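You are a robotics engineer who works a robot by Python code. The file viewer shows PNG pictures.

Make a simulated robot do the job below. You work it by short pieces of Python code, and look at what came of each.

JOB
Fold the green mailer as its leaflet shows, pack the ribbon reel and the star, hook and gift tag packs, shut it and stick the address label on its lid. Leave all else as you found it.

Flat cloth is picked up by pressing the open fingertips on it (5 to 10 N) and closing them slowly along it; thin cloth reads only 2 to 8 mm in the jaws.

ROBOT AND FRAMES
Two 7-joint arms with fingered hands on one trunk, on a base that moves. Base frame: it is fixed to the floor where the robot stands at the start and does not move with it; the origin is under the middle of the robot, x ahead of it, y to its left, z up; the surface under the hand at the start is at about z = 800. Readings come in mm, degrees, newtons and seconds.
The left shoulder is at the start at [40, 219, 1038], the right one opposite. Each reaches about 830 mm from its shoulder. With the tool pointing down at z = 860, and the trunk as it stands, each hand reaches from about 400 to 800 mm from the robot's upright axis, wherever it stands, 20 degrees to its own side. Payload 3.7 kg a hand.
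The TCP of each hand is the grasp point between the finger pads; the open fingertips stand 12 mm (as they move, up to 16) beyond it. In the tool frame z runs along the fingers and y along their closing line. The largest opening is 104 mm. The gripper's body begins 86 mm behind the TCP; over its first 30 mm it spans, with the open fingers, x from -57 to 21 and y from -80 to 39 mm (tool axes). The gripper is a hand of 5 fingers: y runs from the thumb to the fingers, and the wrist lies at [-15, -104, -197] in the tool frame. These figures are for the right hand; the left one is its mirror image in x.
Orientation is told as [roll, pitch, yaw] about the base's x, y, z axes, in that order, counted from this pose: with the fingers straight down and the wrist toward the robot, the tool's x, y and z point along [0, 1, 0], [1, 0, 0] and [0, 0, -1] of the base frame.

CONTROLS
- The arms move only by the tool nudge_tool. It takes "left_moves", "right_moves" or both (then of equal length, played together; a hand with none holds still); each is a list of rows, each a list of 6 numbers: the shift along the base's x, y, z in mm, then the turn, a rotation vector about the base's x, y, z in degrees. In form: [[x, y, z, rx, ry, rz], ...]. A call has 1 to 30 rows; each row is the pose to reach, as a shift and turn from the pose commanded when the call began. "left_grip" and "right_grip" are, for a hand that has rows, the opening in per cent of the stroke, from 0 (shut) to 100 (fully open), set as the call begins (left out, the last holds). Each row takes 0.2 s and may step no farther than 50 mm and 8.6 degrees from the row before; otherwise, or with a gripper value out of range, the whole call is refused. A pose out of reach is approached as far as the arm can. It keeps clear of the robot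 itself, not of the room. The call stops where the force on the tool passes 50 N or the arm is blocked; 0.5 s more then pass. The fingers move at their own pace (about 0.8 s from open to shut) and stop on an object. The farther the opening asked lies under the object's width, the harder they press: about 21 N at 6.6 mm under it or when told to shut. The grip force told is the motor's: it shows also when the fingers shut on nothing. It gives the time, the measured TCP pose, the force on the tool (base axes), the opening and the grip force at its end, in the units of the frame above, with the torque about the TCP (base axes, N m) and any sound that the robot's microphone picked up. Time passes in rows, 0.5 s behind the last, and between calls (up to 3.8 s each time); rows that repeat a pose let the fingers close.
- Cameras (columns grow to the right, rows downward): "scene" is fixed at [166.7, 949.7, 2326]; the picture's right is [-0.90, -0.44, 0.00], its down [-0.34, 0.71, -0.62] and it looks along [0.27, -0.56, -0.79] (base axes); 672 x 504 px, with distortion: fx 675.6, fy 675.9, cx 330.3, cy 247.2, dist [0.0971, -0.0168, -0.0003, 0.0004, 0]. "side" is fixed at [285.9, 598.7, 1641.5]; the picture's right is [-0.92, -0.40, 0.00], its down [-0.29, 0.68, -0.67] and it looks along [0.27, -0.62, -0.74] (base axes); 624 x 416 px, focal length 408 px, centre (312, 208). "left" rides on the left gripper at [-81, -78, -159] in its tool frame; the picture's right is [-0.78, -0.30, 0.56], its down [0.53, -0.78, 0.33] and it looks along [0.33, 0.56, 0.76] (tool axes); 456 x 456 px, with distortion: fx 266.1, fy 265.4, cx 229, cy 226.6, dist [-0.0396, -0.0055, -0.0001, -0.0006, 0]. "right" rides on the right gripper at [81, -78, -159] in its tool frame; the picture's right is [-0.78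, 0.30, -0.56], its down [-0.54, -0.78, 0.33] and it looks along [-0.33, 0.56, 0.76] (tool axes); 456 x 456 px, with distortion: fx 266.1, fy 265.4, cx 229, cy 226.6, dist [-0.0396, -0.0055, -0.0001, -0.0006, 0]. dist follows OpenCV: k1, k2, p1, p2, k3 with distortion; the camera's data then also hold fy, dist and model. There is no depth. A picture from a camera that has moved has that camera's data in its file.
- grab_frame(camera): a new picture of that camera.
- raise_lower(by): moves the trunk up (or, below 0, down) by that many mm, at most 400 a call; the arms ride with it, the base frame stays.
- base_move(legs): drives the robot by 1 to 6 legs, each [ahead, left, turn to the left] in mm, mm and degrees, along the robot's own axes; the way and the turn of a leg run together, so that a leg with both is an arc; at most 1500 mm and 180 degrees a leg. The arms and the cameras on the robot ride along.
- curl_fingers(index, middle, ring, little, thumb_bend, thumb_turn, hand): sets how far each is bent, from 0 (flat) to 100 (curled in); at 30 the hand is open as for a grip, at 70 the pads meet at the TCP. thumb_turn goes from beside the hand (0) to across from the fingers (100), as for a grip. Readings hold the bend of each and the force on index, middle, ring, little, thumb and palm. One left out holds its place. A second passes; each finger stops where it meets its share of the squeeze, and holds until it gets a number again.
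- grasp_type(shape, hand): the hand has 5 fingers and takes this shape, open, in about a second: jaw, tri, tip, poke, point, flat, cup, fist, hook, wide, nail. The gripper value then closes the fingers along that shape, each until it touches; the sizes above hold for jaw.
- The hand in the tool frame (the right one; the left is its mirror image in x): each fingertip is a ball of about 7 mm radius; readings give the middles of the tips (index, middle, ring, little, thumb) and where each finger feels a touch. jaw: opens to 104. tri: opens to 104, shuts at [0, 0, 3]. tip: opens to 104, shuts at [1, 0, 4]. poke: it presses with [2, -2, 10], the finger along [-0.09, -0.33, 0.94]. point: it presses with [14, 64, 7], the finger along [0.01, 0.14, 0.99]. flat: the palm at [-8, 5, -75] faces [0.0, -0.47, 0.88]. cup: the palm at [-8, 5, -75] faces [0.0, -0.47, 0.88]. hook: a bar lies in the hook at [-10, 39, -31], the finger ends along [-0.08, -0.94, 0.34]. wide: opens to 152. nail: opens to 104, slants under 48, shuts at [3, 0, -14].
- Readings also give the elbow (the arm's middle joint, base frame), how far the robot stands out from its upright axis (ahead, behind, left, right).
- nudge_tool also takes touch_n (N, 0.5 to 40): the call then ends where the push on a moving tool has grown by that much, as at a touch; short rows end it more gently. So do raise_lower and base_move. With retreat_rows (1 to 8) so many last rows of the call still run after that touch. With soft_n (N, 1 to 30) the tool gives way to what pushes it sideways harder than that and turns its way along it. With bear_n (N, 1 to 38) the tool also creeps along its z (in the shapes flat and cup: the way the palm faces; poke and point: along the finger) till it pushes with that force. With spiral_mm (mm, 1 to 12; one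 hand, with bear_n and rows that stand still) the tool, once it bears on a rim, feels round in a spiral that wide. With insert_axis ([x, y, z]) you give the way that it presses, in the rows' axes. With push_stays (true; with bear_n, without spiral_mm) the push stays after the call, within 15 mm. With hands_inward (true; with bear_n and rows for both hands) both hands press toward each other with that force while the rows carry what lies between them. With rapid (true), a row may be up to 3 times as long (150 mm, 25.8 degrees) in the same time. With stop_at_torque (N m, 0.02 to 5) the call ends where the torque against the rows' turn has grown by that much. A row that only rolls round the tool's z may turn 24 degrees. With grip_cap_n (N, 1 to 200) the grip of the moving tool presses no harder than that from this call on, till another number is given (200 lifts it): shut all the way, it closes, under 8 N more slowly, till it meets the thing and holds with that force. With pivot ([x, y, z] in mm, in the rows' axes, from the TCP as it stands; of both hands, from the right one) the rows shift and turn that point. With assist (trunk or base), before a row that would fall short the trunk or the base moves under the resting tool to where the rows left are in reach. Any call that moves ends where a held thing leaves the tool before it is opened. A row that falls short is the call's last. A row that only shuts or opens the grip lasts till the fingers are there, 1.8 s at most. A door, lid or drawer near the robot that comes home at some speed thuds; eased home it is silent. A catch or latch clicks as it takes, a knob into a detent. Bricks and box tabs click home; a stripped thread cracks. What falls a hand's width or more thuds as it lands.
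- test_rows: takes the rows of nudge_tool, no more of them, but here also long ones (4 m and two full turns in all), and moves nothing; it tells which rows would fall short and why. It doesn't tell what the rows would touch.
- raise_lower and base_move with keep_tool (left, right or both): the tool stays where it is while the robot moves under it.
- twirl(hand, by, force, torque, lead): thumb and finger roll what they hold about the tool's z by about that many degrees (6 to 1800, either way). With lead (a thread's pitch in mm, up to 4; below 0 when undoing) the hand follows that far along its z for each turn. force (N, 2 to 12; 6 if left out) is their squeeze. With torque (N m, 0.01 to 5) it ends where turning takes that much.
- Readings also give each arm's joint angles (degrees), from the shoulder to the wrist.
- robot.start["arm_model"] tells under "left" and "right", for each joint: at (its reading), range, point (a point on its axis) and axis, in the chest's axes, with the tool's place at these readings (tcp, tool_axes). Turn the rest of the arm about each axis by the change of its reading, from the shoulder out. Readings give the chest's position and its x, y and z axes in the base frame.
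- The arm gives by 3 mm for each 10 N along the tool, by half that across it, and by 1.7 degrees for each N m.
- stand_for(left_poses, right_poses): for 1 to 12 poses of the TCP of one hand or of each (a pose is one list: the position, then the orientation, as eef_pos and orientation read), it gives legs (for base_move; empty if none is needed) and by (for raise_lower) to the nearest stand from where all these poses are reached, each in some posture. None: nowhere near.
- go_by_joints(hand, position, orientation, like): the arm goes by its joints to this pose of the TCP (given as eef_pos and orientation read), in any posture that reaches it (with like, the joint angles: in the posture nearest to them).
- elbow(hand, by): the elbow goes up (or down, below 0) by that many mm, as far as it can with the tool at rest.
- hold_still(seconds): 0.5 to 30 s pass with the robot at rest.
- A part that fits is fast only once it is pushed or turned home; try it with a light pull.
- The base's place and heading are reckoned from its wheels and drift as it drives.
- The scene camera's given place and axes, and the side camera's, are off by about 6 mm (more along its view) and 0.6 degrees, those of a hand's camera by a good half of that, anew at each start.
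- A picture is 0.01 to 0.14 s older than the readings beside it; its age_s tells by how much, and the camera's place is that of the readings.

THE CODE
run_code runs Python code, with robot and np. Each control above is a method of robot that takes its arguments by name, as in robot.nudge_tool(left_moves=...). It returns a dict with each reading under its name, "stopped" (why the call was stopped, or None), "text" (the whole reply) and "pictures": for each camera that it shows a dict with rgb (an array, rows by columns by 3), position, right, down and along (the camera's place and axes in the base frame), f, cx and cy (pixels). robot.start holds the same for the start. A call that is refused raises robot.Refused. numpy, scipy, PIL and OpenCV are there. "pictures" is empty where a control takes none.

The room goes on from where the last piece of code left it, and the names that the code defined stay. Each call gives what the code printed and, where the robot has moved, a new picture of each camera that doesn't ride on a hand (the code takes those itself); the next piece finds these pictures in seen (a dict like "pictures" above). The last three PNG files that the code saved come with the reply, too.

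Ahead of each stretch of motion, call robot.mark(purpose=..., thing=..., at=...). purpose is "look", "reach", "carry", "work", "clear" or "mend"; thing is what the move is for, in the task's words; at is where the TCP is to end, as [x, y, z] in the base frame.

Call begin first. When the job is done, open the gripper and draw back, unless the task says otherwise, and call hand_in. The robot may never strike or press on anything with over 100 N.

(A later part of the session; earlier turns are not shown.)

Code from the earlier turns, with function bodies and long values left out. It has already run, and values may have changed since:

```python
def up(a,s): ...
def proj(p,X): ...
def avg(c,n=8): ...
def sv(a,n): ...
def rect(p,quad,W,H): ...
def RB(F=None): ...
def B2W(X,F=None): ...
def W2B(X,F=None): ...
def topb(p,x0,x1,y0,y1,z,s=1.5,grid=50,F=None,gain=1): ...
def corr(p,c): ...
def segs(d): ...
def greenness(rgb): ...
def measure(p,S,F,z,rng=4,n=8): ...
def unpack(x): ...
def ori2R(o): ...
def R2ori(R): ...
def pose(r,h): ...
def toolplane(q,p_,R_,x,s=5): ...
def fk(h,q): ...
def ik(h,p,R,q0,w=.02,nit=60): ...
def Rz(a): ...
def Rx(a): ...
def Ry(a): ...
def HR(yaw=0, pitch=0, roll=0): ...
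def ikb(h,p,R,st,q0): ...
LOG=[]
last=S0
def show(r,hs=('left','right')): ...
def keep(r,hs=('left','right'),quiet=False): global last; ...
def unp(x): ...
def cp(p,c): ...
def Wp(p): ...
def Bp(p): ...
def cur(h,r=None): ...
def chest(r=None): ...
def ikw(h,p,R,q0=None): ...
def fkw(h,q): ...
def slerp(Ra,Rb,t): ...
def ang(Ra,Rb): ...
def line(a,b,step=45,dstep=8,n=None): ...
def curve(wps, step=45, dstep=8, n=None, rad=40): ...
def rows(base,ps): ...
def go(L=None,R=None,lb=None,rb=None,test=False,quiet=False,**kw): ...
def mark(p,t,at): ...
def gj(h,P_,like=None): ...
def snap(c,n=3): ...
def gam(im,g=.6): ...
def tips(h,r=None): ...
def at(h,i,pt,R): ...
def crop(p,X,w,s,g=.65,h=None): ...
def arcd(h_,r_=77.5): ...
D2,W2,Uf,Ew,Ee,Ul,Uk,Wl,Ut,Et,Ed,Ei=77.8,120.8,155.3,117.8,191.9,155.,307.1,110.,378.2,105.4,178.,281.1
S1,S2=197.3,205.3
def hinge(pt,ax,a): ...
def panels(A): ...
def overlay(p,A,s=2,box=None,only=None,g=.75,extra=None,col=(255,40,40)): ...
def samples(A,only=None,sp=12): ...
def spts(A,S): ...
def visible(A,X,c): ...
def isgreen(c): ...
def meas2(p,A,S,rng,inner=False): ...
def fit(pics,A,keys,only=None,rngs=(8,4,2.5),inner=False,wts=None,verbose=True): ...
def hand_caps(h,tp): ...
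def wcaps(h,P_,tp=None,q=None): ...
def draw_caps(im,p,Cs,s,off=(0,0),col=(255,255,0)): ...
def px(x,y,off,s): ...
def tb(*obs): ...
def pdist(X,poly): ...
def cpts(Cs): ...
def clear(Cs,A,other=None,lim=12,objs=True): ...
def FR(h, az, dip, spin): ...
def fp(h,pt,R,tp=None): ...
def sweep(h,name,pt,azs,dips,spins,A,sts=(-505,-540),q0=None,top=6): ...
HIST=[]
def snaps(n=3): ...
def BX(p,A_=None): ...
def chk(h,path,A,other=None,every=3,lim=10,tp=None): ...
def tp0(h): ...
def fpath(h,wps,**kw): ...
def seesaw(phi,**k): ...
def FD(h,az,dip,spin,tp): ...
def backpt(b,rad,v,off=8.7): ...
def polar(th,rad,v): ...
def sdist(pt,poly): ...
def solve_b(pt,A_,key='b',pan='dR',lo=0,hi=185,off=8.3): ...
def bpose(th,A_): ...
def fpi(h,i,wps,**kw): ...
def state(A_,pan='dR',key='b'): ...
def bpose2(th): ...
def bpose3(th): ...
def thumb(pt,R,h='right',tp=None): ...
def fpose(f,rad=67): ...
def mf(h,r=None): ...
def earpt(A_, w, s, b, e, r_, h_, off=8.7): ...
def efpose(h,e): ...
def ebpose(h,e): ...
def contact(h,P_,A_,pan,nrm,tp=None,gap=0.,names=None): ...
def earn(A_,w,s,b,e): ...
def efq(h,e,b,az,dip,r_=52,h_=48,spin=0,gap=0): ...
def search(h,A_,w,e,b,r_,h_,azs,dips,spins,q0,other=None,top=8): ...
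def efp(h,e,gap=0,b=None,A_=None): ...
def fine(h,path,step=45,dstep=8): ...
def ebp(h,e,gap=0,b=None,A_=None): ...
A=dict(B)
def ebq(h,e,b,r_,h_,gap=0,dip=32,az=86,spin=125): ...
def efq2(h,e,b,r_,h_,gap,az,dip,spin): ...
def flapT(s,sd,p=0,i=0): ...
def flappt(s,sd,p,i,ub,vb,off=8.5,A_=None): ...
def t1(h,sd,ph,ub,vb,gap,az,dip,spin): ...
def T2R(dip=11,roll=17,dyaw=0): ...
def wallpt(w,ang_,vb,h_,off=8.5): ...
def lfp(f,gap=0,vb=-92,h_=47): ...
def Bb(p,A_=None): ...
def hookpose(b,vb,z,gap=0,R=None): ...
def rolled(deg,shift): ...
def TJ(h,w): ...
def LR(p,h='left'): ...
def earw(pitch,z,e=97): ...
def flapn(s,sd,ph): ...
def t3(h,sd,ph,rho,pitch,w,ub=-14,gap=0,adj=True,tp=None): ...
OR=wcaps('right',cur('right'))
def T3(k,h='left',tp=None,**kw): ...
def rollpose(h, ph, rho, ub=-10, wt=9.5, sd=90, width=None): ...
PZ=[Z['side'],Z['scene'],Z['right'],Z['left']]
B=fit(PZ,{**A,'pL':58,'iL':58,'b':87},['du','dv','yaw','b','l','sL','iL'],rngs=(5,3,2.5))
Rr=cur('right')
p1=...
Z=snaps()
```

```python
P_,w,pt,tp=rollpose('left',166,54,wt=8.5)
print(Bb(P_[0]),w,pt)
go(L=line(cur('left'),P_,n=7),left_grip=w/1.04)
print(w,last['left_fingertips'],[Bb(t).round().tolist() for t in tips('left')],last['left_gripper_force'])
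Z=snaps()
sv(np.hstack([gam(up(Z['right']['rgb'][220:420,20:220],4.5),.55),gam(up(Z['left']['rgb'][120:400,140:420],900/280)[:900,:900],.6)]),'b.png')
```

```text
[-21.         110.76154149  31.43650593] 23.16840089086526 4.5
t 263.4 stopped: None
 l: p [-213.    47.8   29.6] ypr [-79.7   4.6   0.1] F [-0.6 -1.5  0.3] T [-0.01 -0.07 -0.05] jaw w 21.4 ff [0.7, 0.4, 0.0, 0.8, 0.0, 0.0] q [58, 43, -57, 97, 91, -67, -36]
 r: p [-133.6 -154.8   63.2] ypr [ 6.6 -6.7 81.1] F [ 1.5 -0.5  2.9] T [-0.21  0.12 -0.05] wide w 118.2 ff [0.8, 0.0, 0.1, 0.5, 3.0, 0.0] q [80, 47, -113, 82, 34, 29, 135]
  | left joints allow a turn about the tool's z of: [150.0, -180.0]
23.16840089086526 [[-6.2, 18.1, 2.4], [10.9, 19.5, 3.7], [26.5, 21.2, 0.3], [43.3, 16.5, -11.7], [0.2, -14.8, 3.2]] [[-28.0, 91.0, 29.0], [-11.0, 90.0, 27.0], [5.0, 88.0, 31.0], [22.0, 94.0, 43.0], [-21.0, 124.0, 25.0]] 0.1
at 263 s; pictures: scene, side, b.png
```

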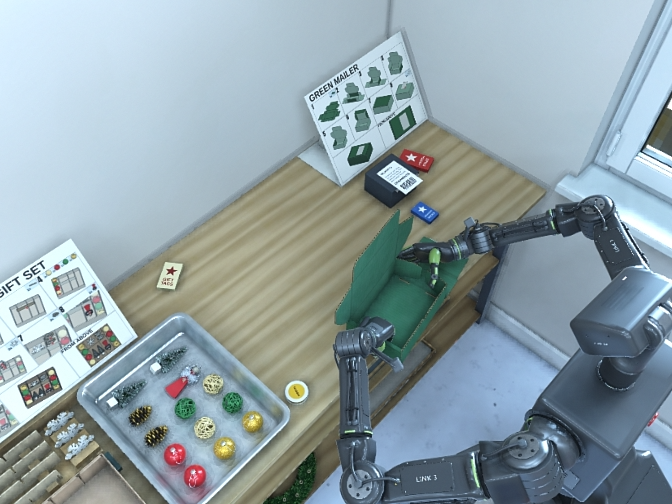

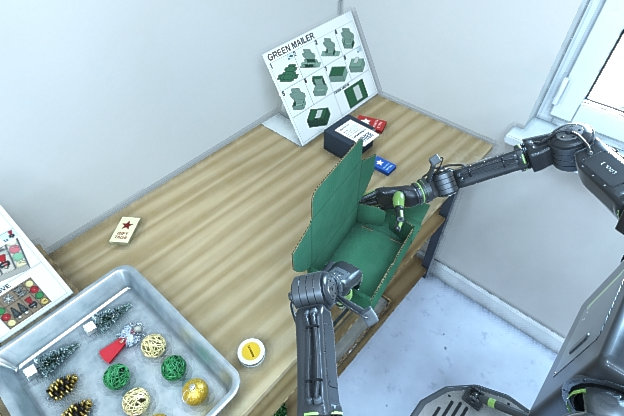

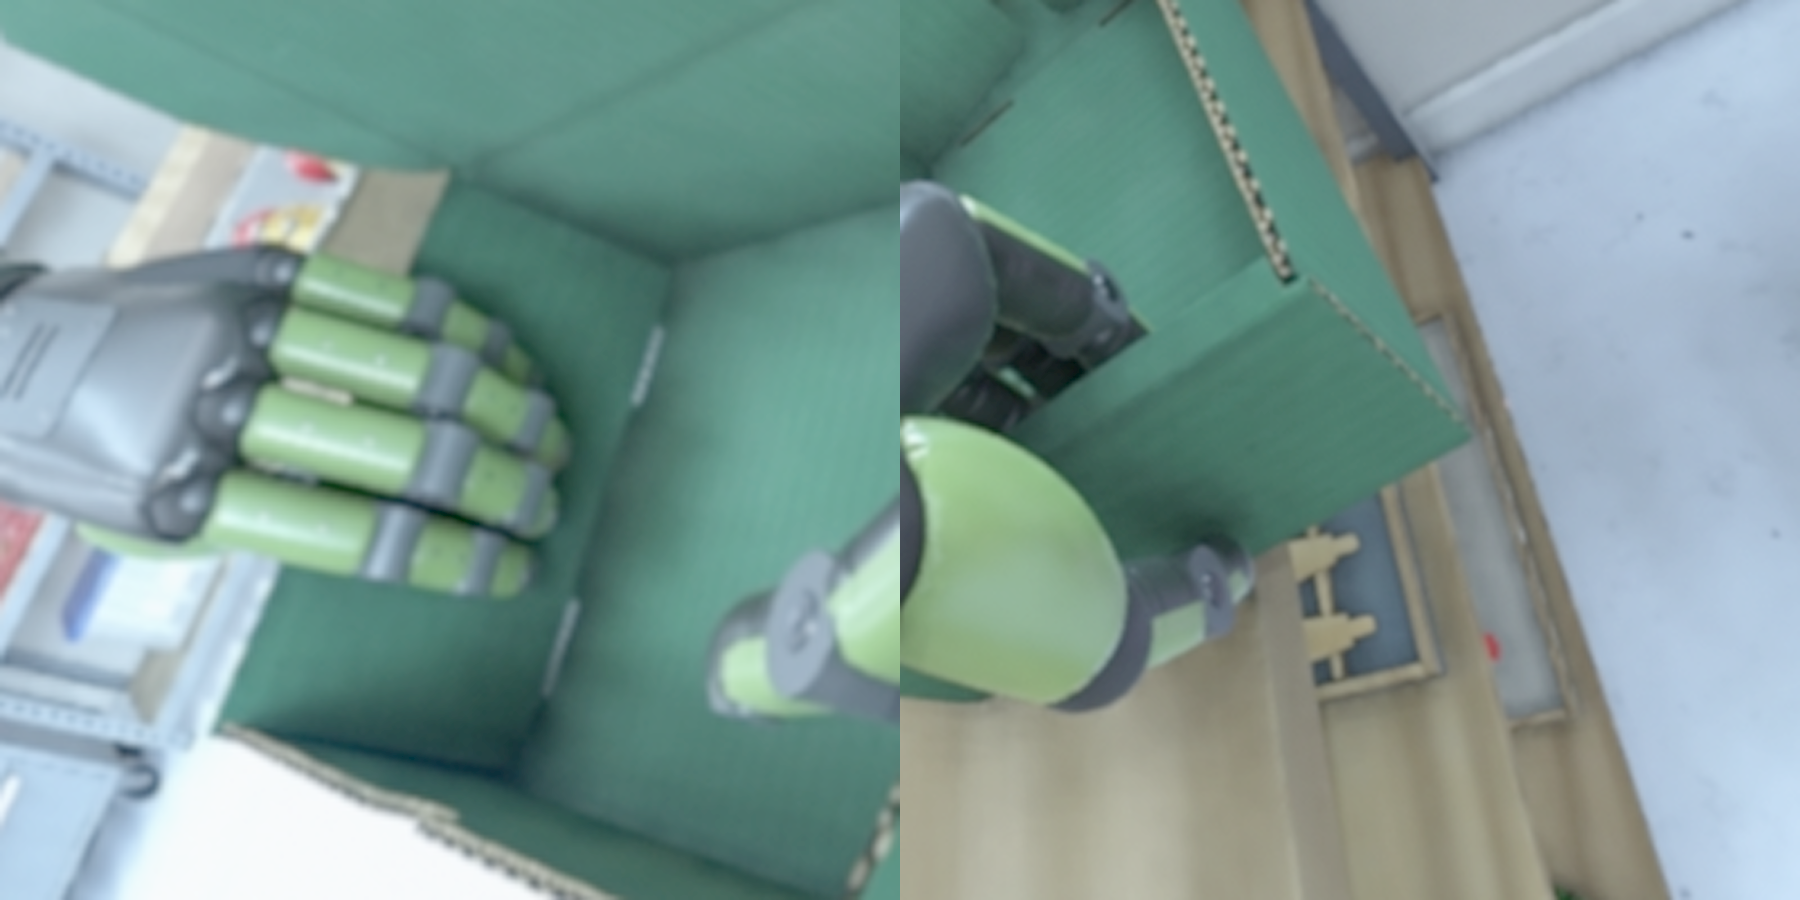

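```python
Ll=cur('left')
P_=(Ll[0]+Rz(A['yaw'])@[0,5,-1.5],LR(1))
go(L=line(Ll,P_,n=6)+[P_]*2,left_grip=0)
print(last['left_fingertips'],[Bb(t).round().tolist() for t in tips('left')],last['left_gripper_force'])
Z=snaps()
sv(np.hstack([gam(up(Z['right']['rgb'][220:420,20:220],4.5),.55),gam(up(Z['left']['rgb'][120:400,140:420],900/280)[:900,:900],.6)]),'b.png')
```

```text
t 265.2 stopped: None
 l: p [-214.6   54.1   27.8] ypr [-79.4   0.6   0.1] F [-0.7  1.3  0.6] T [-0.02  0.02 -0.07] jaw w 13.2 ff [8.0, 3.9, 1.4, 0.3, 14.9, 0.2] q [60, 42, -59, 98, 89, -70, -34]
 r: p [-134.1 -154.3   64.5] ypr [ 6.7 -6.7 81.1] F [-0.1 -1.   3.1] T [-0.14  0.11 -0.02] wide w 118.2 ff [0.6, 0.1, 0.1, 0.4, 2.8, 0.1] q [80, 47, -113, 82, 34, 29, 135]
  | left joints allow a turn about the tool's z of: [150.0, -180.0]
[[-6.3, 13.5, 3.3], [11.0, 14.9, 2.7], [26.3, 15.9, 0.1], [41.4, 16.5, -13.2], [0.1, -4.6, 1.7]] [[-28.0, 102.0, 25.0], [-11.0, 101.0, 25.0], [4.0, 100.0, 28.0], [20.0, 100.0, 41.0], [-22.0, 121.0, 26.0]] 21.1
at 265 s; pictures: scene, side, b.png
```

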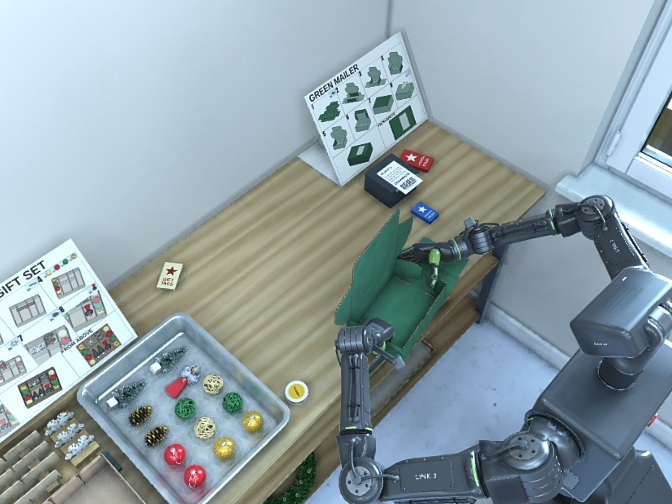

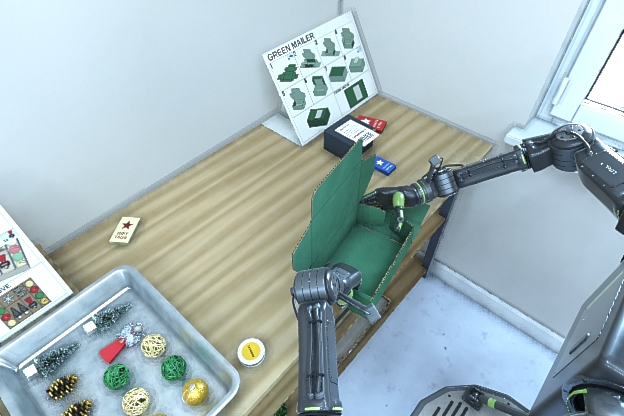

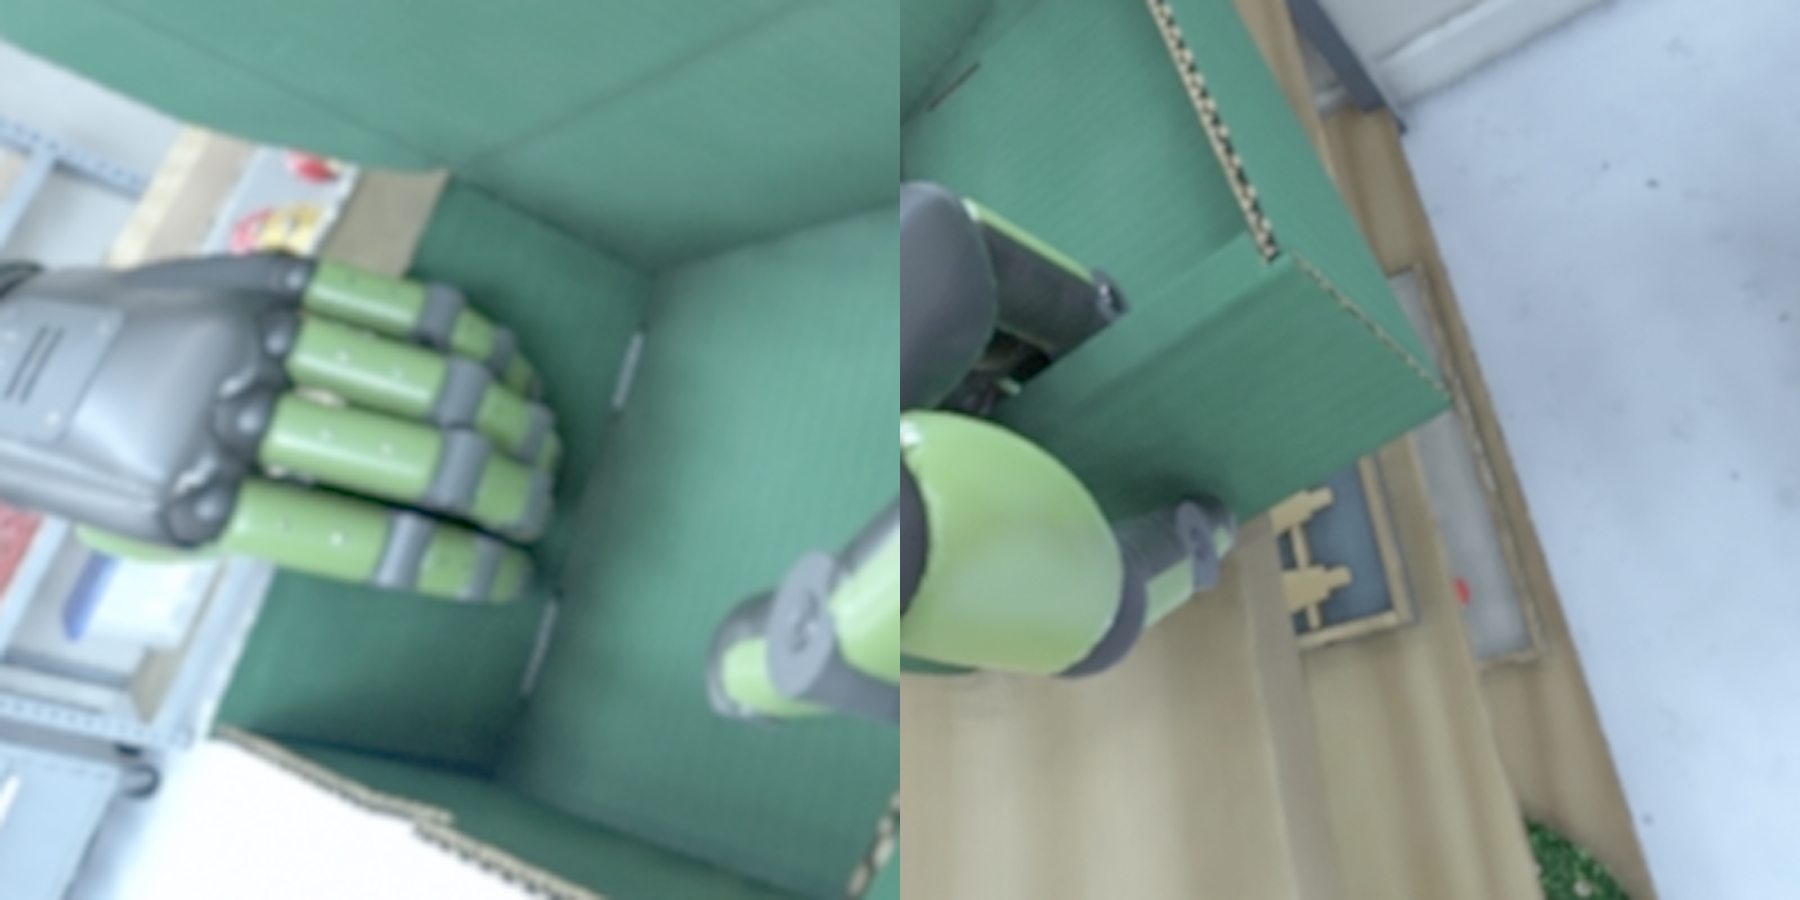

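```python
print(last['text'])
Z=snaps(6); PZ=[Z['side'],Z['scene'],Z['right'],Z['left']]
B=fit(PZ,{**A,'pL':88,'iL':88,'sL':90,'dv':-59},['du','dv','yaw','b','l','sL'],rngs=(5,3,2.5))
def tabcrop(p,A_,phs=(170,175,180),s=12):
    c=proj(p,Wp(BX([0,112,5],A_))); x0,y0=int(c[0]-30),int(c[1]-62)
    raw=gam(up(p['rgb'][y0:y0+124,x0:x0+60],s*.6),.55)
    return raw
ims=[tabcrop(h[1]['right'],B) for h in (HIST[-6],HIST[-3],HIST[-1])]
print([h[0] for h in HIST[-6:]])
box=(105,270,175,400)
sv(np.hstack([gam(up(h[1]['right']['rgb'][box[1]:box[3],box[0]:box[2]],7),.55) for h in (HIST[-6],HIST[-3],HIST[-1])]+[overlay(Z['right'],B,7,box,only=['base','iL'],g=.55)]),'a.png')
```

```text
t: 265.2
left_eef_pos: [406.8, 148.8, 827.8]
left_orientation: [0.1, -0.6, -97.4]
left_ft_force: [-0.3, 1.5, 0.6]
left_mean force: [-0.63, 1.0, 0.19]
left_ft_torque: [-0.01, 0.02, -0.07]
left_gripper_width: 13.2
left_gripper_force: 21.1
left_shape: jaw
left_bend: [66.0, 65.0, 64.0, 65.0, 74.0, 100.0]
left_finger forces: [8.0, 3.9, 1.4, 0.3, 14.9, 0.2]
left_fingertips: [[-6.3, 13.5, 3.3], [11.0, 14.9, 2.7], [26.3, 15.9, 0.1], [41.4, 16.5, -13.2], [0.1, -4.6, 1.7]]
left_touch: [[-6.1, 9.4, 3.2], [11.2, 9.7, 3.9], [27.1, 10.4, -1.2], -, [-0.1, 0.9, 1.0]]
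left_joint angles: [59.5, 42.1, -58.7, 97.5, 88.9, -69.8, -33.8]
left_elbow: [296.9, 507.2, 977.2]
right_eef_pos: [418.9, -74.3, 864.5]
right_orientation: [81.1, 6.7, -11.3]
right_ft_force: [-0.4, -0.9, 3.1]
right_mean force: [0.29, -0.72, 3.05]
right_ft_torque: [-0.1, 0.15, -0.02]
right_gripper_width: 118.2
right_gripper_force: 0.6
right_shape: wide
right_bend: [27.0, 27.0, 23.0, 29.0, 10.0, 96.0]
right_finger forces: [0.6, 0.1, 0.1, 0.4, 2.8, 0.1]
right_fingertips: [[6.3, 65.6, -2.3], [-10.5, 65.3, 1.0], [-26.6, 71.7, -6.5], [-43.1, 58.6, -19.8], [2.5, -66.8, -2.7]]
right_touch: [[5.9, 55.3, -19.3], -, -, [-42.0, 55.9, -15.6], [-4.5, -54.9, -38.6]]
right_joint angles: [80.2, 46.9, -112.7, 81.8, 33.6, 29.1, 134.9]
right_elbow: [32.8, -309.2, 1041.5]
left joints allow a turn about the tool's z of: [150.0, -180.0]
trunk travel left (down, up): [-327.0, 145.0]
robot x, y, heading: [-83.5, 190.6, -18.4]
stands out: [642.0, 386.0, 497.0, 513.0]
chest position: [-79.2, 189.6, 1088.5]
chest axes: [[0.9495, -0.3139, -0.0019], [0.3139, 0.9495, 0.0001], [0.0017, -0.0007, 1.0]]
fit {'du': (-174.2, 0.3), 'dv': (-61.3, 0.4), 'yaw': (10.0, 0.1), 'b': (87.7, 0.5), 'l': (2.6, 0.8), 'sL': (80.7, 1.7)} n [91, 86, 48, 48] med 0.54
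[257.2, 258.5, 260.6, 263.4, 265.2, 265.2]
at 265 s; pictures: a.png
```

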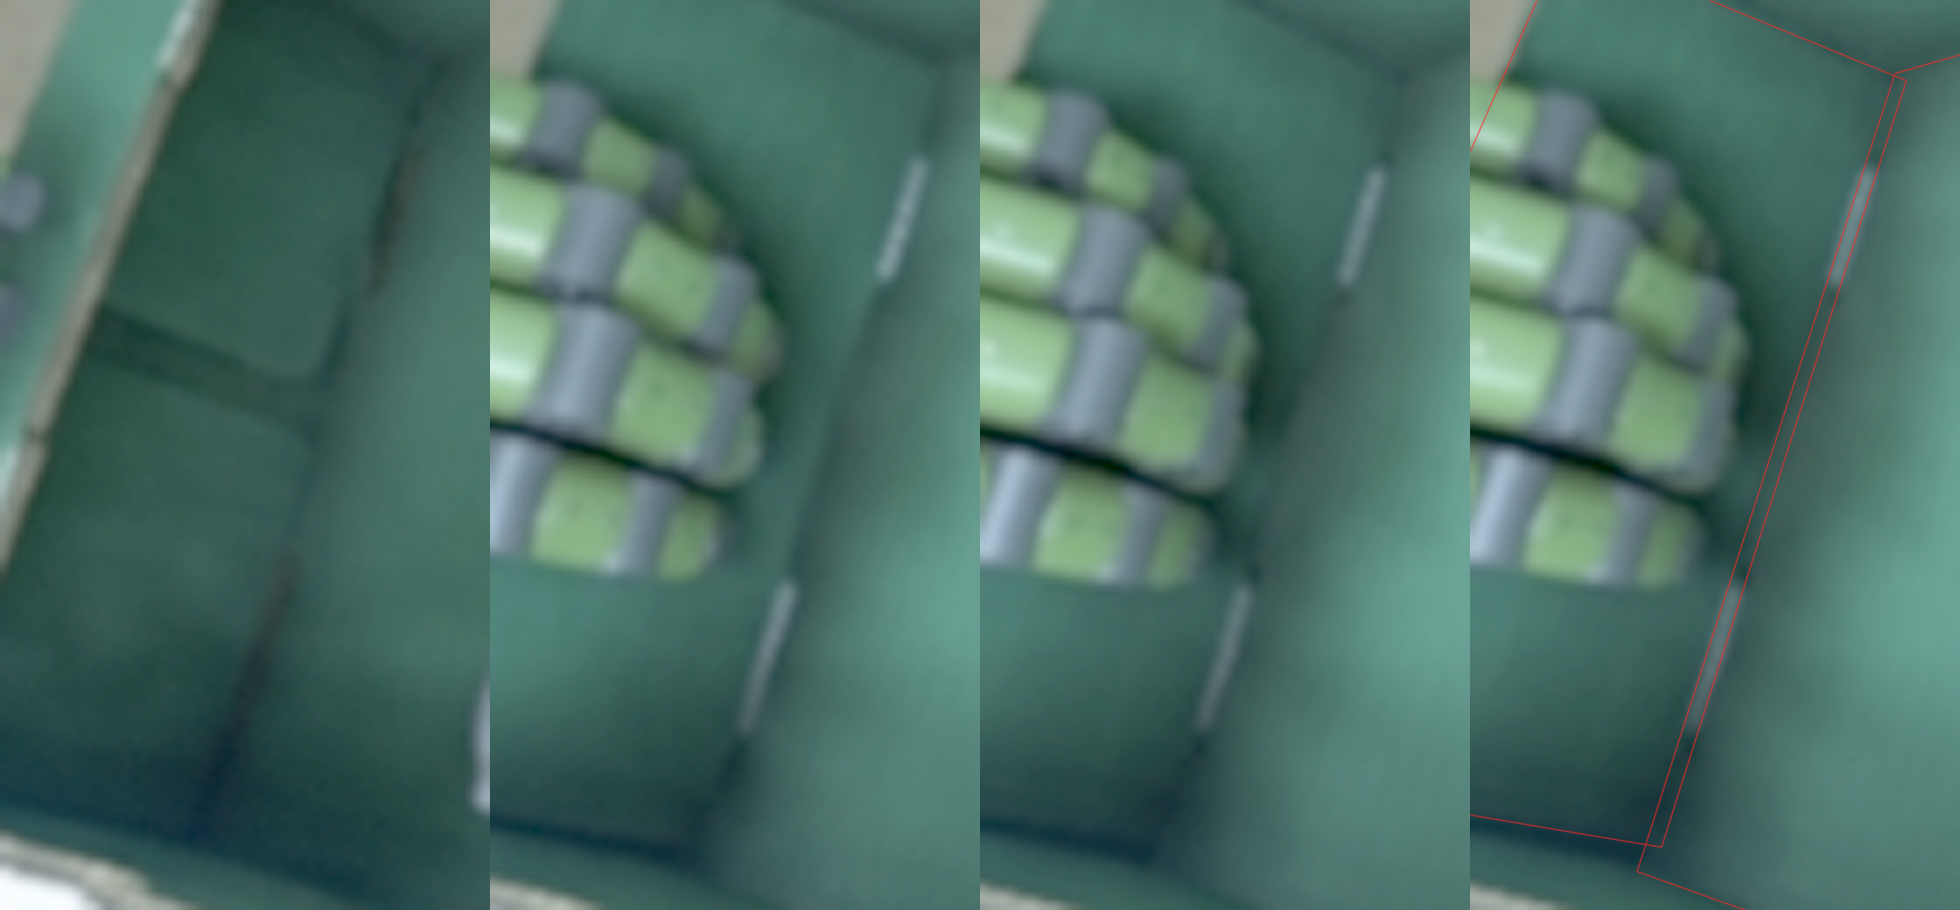

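```python
a=gam(up(Z['left']['rgb'][175:265,225:315],10),.7)
B2={**B,'sL':90,'pL':90,'iL':90}
b=overlay(Z['left'],B2,10,(225,175,315,265),only=['f','sL','pL','iL'],g=.7)
sv(np.hstack([a,b]),'a.png')
sv(np.hstack([overlay(Z['side'],B2,7,(285,255,405,345),only=['f','sL','pL','iL','base','b']),overlay(Z['right'],B2,3.15,(40,220,240,420),only=['f','sL','pL','iL','base','b'],g=.55)[:630]]),'b.png')
print([k for k in last.keys() if 'sound' in k or 'hear' in k], [ (r['t'],k,r[k]) for r in LOG for k in r if 'sound' in k or 'hear' in k][-5:])
print([ (i,h[0]) for i,h in enumerate(HIST)][:40])
```

```text
[] []
[(0, 34.9), (1, 38.6), (2, 42.2), (3, 45.2), (4, 47.1), (5, 52.7), (6, 54.0), (7, 56.1), (8, 58.0), (9, 60.4), (10, 62.8), (11, 64.3), (12, 66.8), (13, 74.1), (14, 76.2), (15, 79.4), (16, 84.1), (17, 88.4), (18, 89.6), (19, 92.2), (20, 94.2), (21, 99.7), (22, 104.2), (23, 107.3), (24, 115.1), (25, 126.2), (26, 128.7), (27, 160.8), (28, 160.8), (29, 165.9), (30, 168.3), (31, 171.0), (32, 175.5), (33, 178.4), (34, 182.7), (35, 185.3), (36, 186.8), (37, 193.3), (38, 197.1), (39, 200.8)]
at 265 s; pictures: a.png, b.png
```

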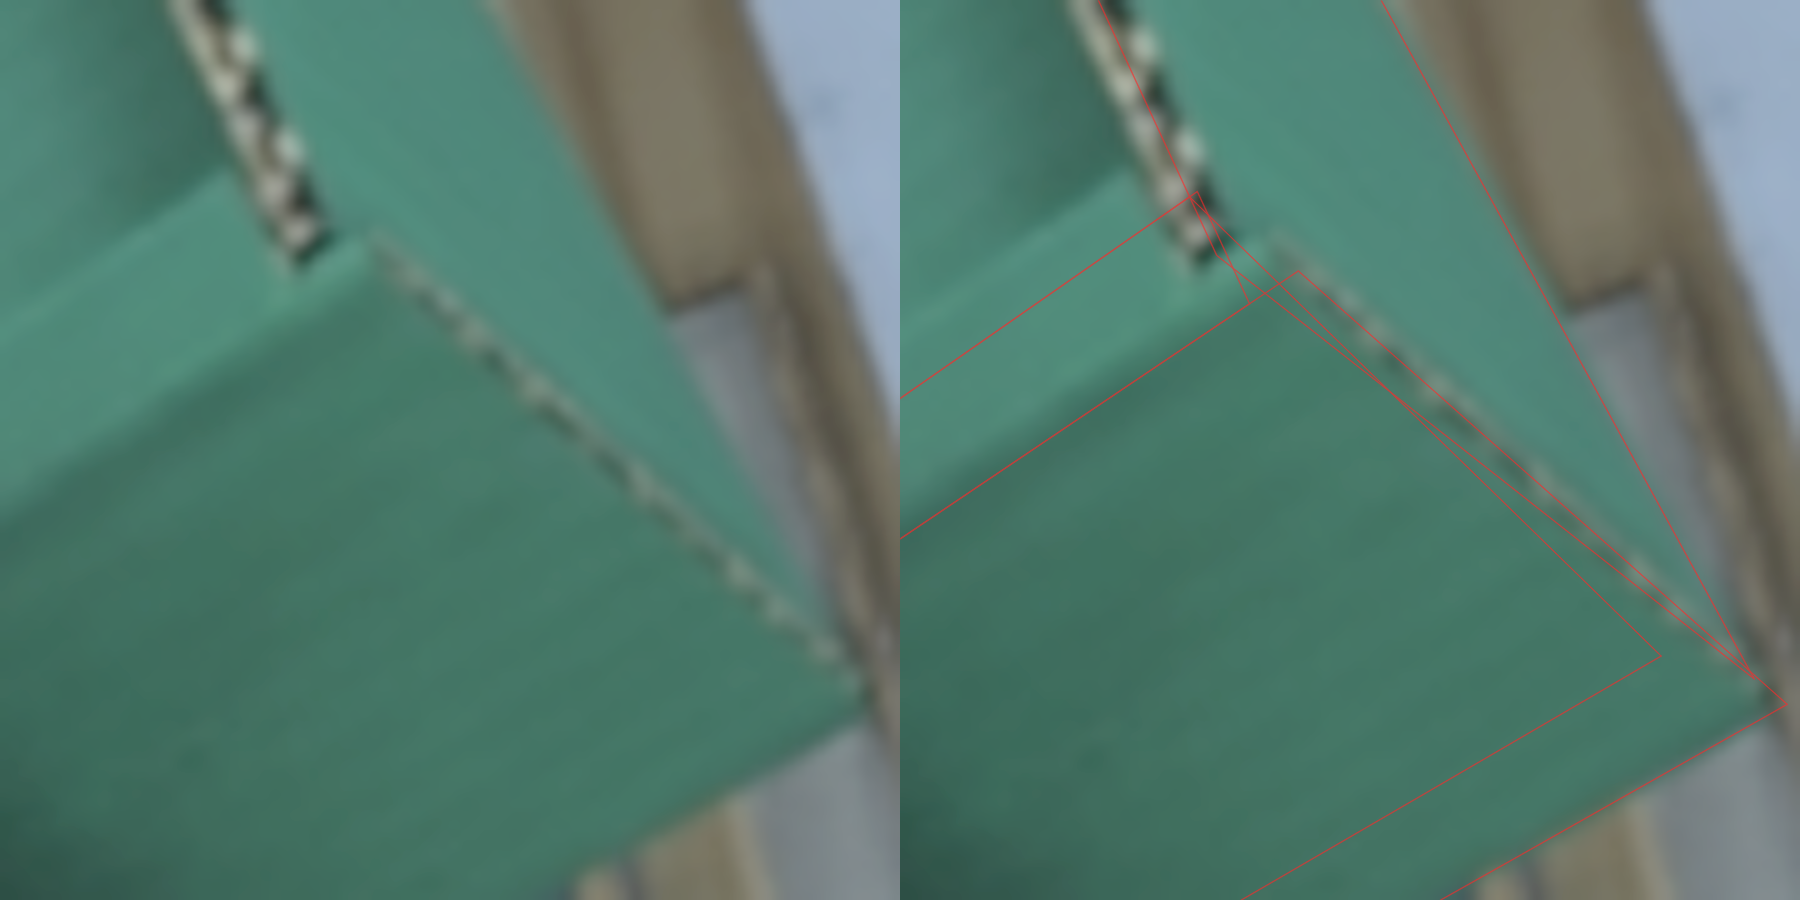

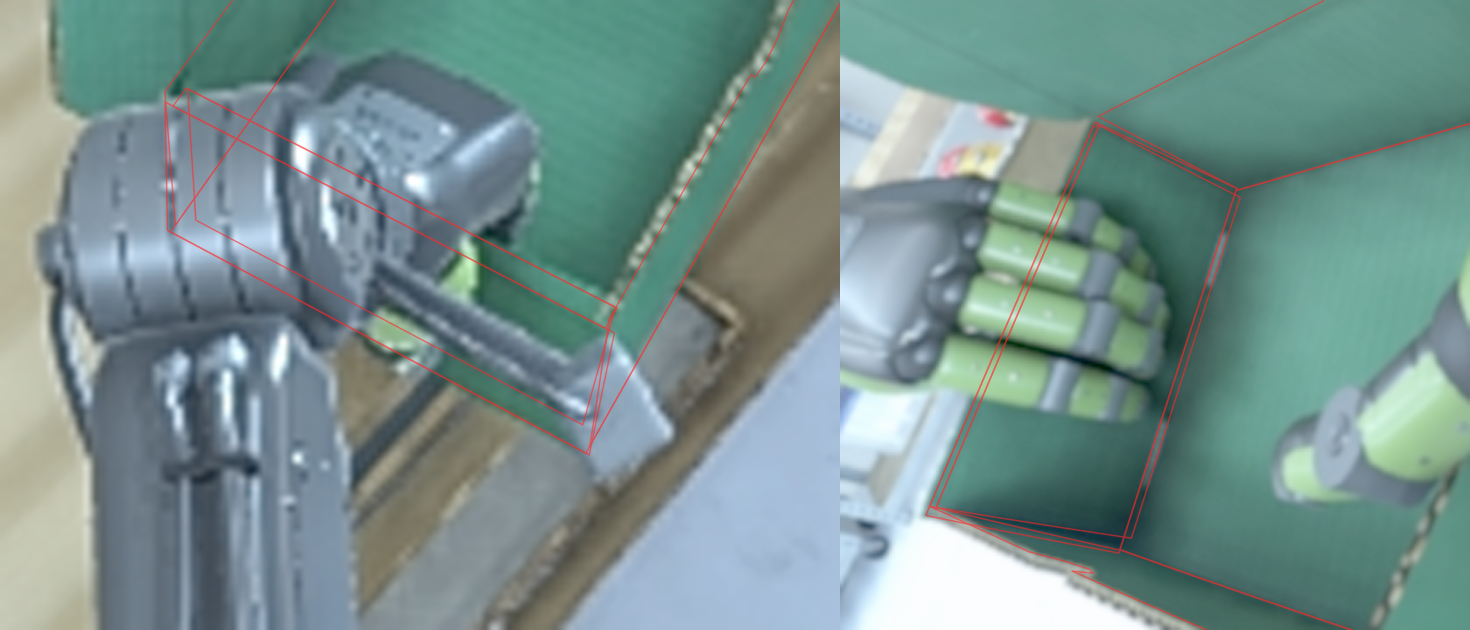

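```python
print([r['t'] for r in LOG if 'click' in r['text'] or 'sound' in r['text']])
Ll=cur('left')
mark('work','tabs of the left inner wall',Ll[0]+[0,0,-5])
go(L=[(Ll[0]+Rz(A['yaw'])@[0,.4*k,-1.5*k],Ll[1]) for k in (1,2,3,4)],touch_n=11)
Z=snaps(4)
sv(np.hstack([gam(up(h[1]['right']['rgb'][box[1]:box[3],box[0]:box[2]],7),.55) for h in HIST[-2:]]+[gam(up(Z['left']['rgb'][165:256,215:306],10),.7)]),'a.png')
```

```text
[]
t 266.2 stopped: None
 l: p [-214.3   53.2   26.8] ypr [-79.5   0.9   0.3] F [-2.9 -1.1  7.1] T [-0.08 -0.02 -0.1 ] jaw w 13.2 ff [8.9, 4.6, 1.9, 0.4, 15.5, 0.0] q [59, 42, -58, 97, 89, -69, -34]
 r: p [-134.4 -154.6   64.7] ypr [ 6.7 -6.7 81.1] F [ 0.8 -0.2  1.9] T [-0.12  0.12  0.03] wide w 118.2 ff [0.8, 0.1, 0.0, 0.2, 2.7, 0.0] q [80, 47, -113, 82, 34, 29, 135]
  | left joints allow a turn about the tool's z of: [150.0, -180.0]
at 266 s; pictures: scene, side, a.png
```

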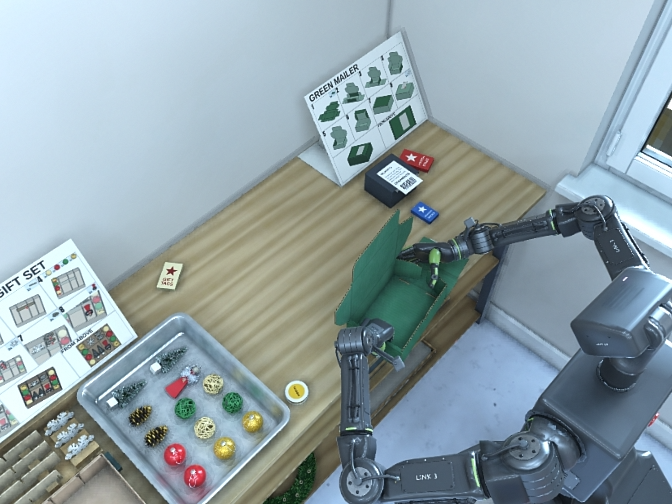

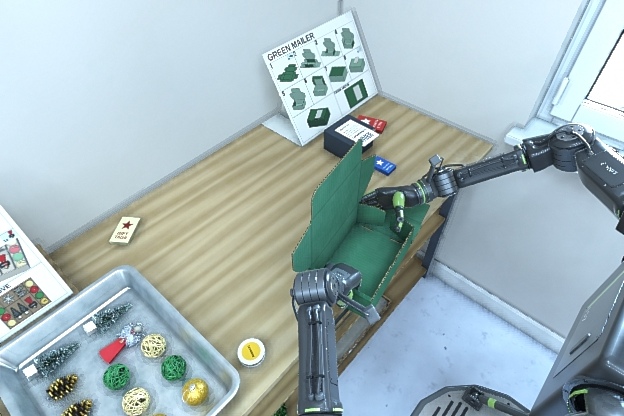

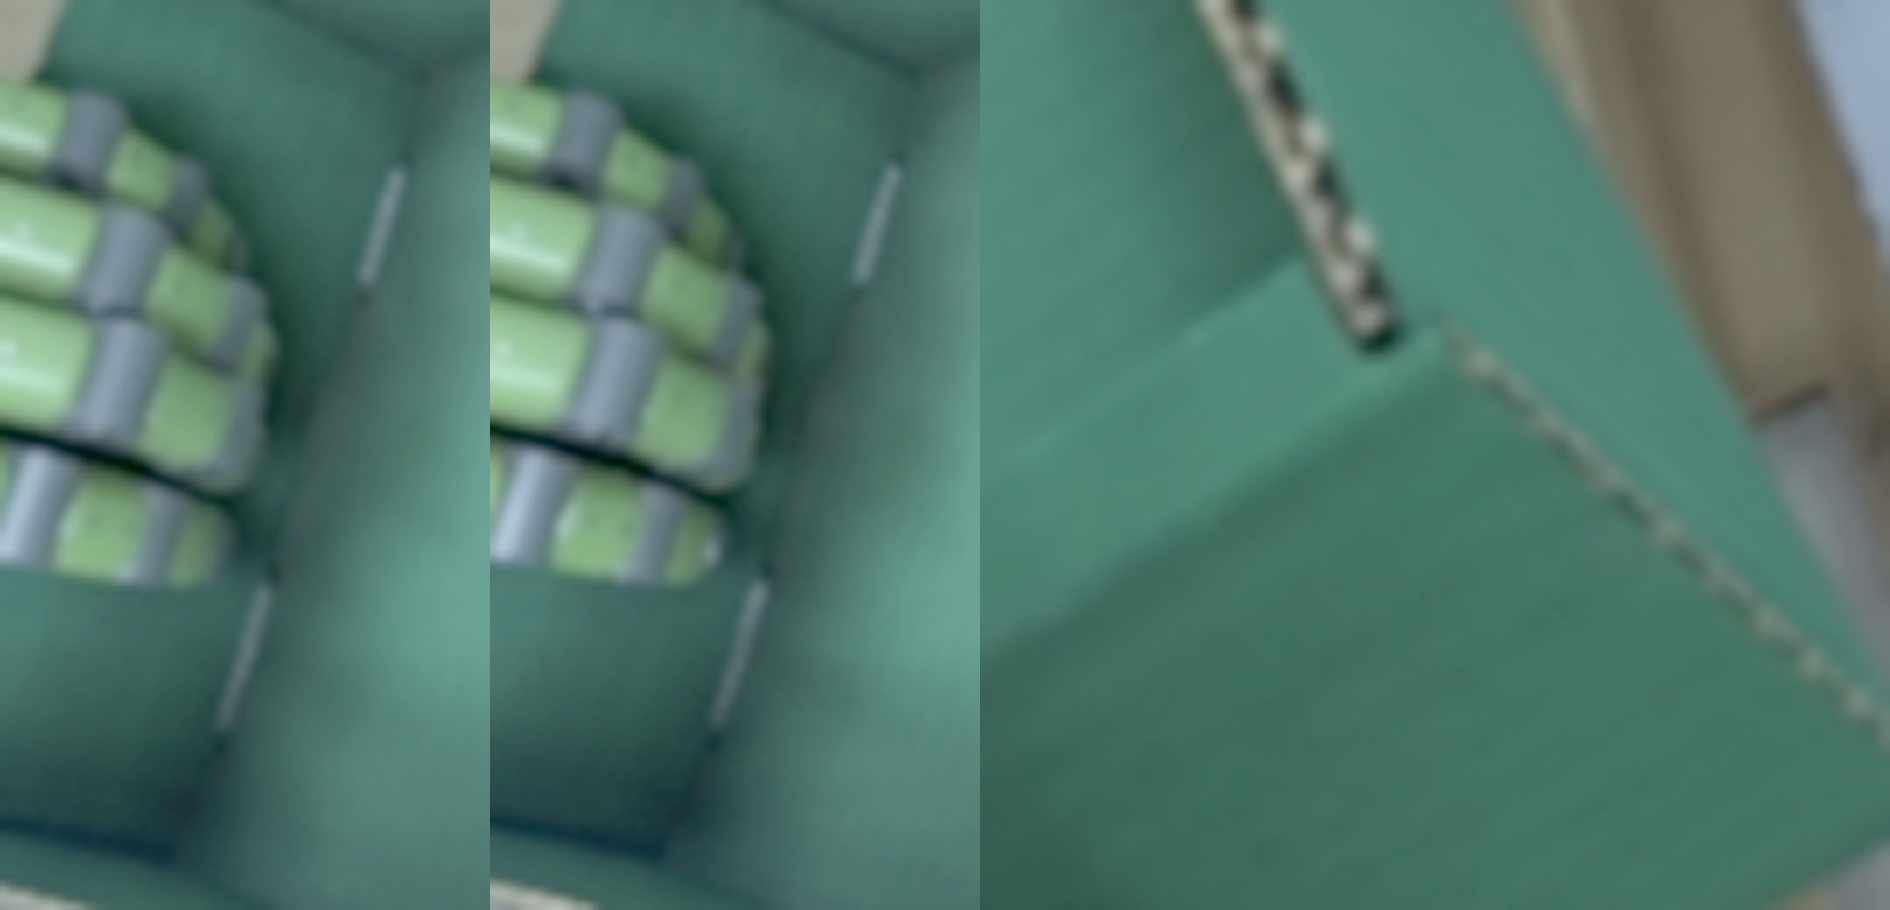

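```python
Ll=cur('left')
go(L=[(Ll[0]+[0,0,z],Ll[1]) for z in (2.5,5,5,5)],left_grip=22)
print(last['left_fingertips'],last['left_touch'],last['left_gripper_force'])
Z=snaps(4)
sv(np.hstack([gam(up(h[1]['right']['rgb'][box[1]:box[3],box[0]:box[2]],7),.55) for h in HIST[-2:]]+[gam(up(Z['left']['rgb'][165:256,215:306],10),.7)]),'a.png')
```

```text
t 268.3 stopped: None
 l: p [-214.6   56.5   26.5] ypr [-79.3   0.6   0.1] F [-0.3 -1.3  0.2] T [ 0.01 -0.05 -0.02] jaw w 18.2 ff [0.7, 0.5, 0.2, 0.0, 0.1, 0.0] q [59, 42, -58, 98, 89, -70, -34]
 r: p [-134.4 -154.    64.4] ypr [ 6.7 -6.7 81.1] F [0.5 0.9 3.1] T [-0.16  0.17 -0.02] wide w 118.8 ff [0.1, 0.0, 0.0, 0.0, 2.7, 0.0] q [80, 47, -113, 82, 34, 29, 135]
  | left joints allow a turn about the tool's z of: [150.0, -180.0]
[[-5.7, 16.1, 2.5], [12.3, 17.1, 3.4], [26.9, 16.7, -1.3], [42.2, 19.6, -13.2], [1.1, -9.3, 1.5]] [[-6.0, 9.9, 2.8], [11.6, 9.6, 3.4], None, None, None] 0.1
at 268 s; pictures: scene, side, a.png
```

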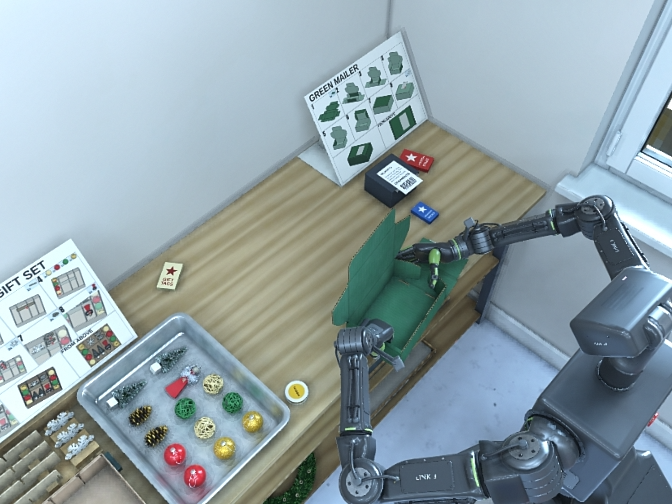

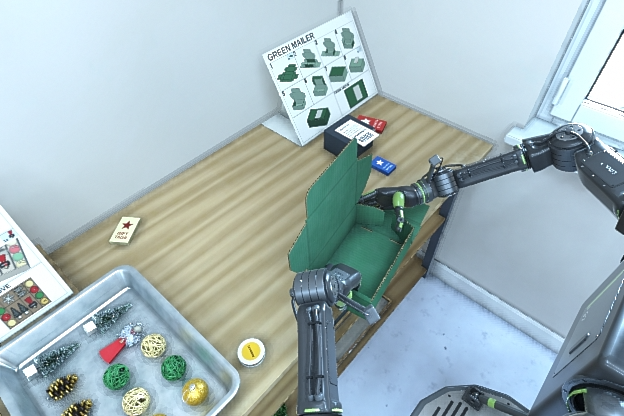

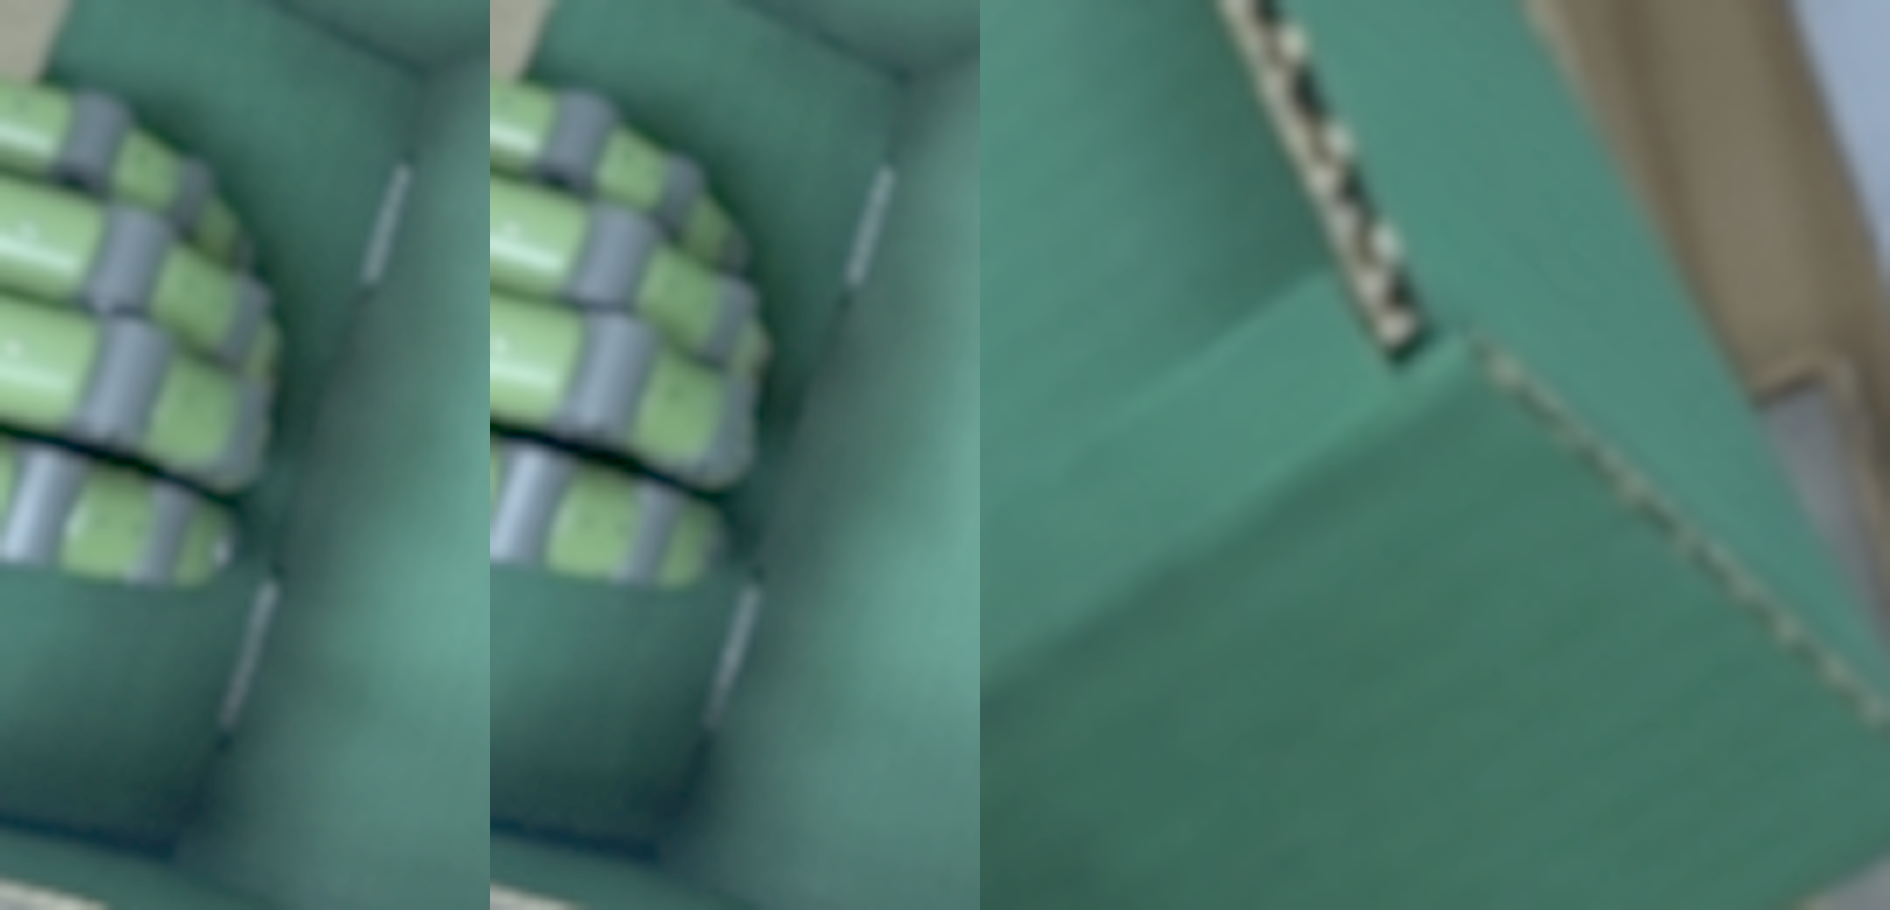

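```python
Ll=cur('left')
go(L=[(Ll[0]+Rz(A['yaw'])@[0,v,0],Ll[1]) for v in (-1.5,-3,-3.5)],left_grip=32)
print(last['left_fingertips'],last['left_touch'],last['left_gripper_force'])
Z=snaps(4)
sv(np.hstack([gam(up(h[1]['right']['rgb'][box[1]:box[3],box[0]:box[2]],7),.55) for h in HIST[-2:]]+[gam(up(Z['left']['rgb'][165:256,215:306],10),.7)]),'a.png')
```

```text
t 269.7 stopped: stopped in row 3 (right hand): the held thing left the tool; the commanded pose is now the measured one
 l: p [-214.7   54.3   26. ] ypr [-79.3   0.6   0.2] F [0.  0.2 0. ] T [0.03 0.01 0.  ] jaw w 33.3 ff [0.0, 0.1, 0.0, 0.0, 0.0, 0.0] q [59, 42, -58, 97, 89, -70, -34]
 r: p [-133.6 -154.4   62.8] ypr [ 6.7 -6.5 81.2] F [-0.1 -0.6  0.1] T [ 0.04 -0.02  0.01] wide w 122.1 ff [0.1, 0.0, 0.1, 0.0, 0.0, 0.0] q [80, 47, -112, 82, 34, 29, 134]
  | left joints allow a turn about the tool's z of: [150.0, -180.0]
  | stopped in row 3 (right hand): the held thing left the tool; the commanded pose is now the measured one
Traceback (most recent call last):
  File "code133", line 3, in <module>
    print(last['left_fingertips'],last['left_touch'],last['left_gripper_force'])
                                  ~~~~^^^^^^^^^^^^^^
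KeyError: 'left_touch'
at 270 s; pictures: scene, side
```

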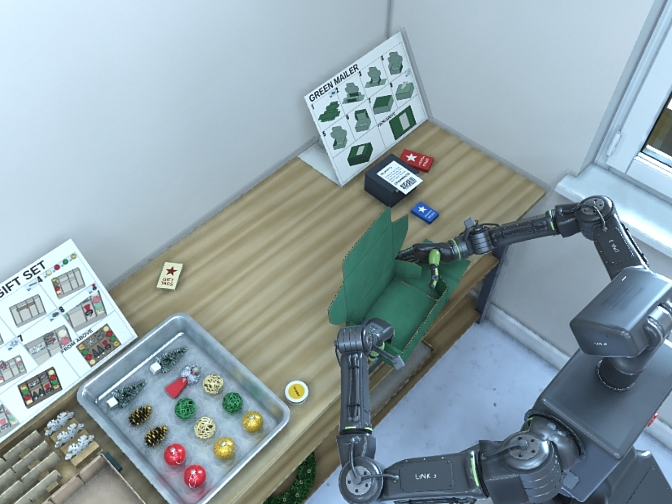

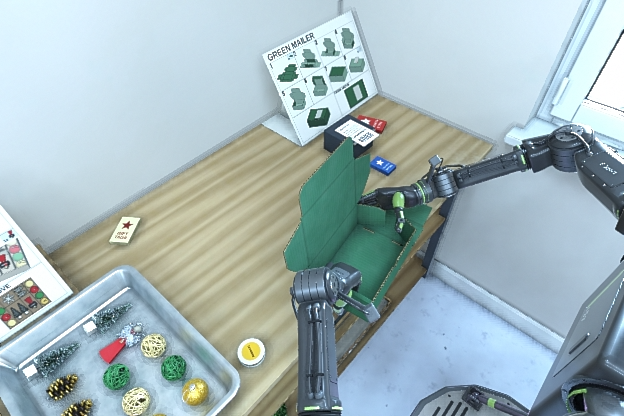

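```python
Z=snaps(4); PZ=[Z['side'],Z['scene'],Z['right'],Z['left']]
sv(np.hstack([gam(up(h[1]['right']['rgb'][box[1]:box[3],box[0]:box[2]],7),.55) for h in HIST[-2:]]+[gam(up(Z['left']['rgb'][165:256,215:306],10),.7)]),'a.png')
B=fit(PZ,{**B2,'b':86,'f':90},['du','dv','yaw','b','l'],only=['base','b','l','t','dL','iR','sR','dR'],rngs=(8,4,2.5))
sv(np.hstack([overlay(Z['right'],B,2,g=.6),overlay(Z['left'],B,2,g=.6)]),'b.png'); sv(overlay(Z['side'],B,3,(220,100,520,400)),'c.png')
```

```text
fit {'du': (-179.4, 0.4), 'dv': (-58.2, 0.4), 'yaw': (9.4, 0.1), 'b': (81.8, 0.5), 'l': (2.3, 0.7)} n [65, 73, 26, 18] med 0.37
at 270 s; pictures: a.png, b.png, c.png
```

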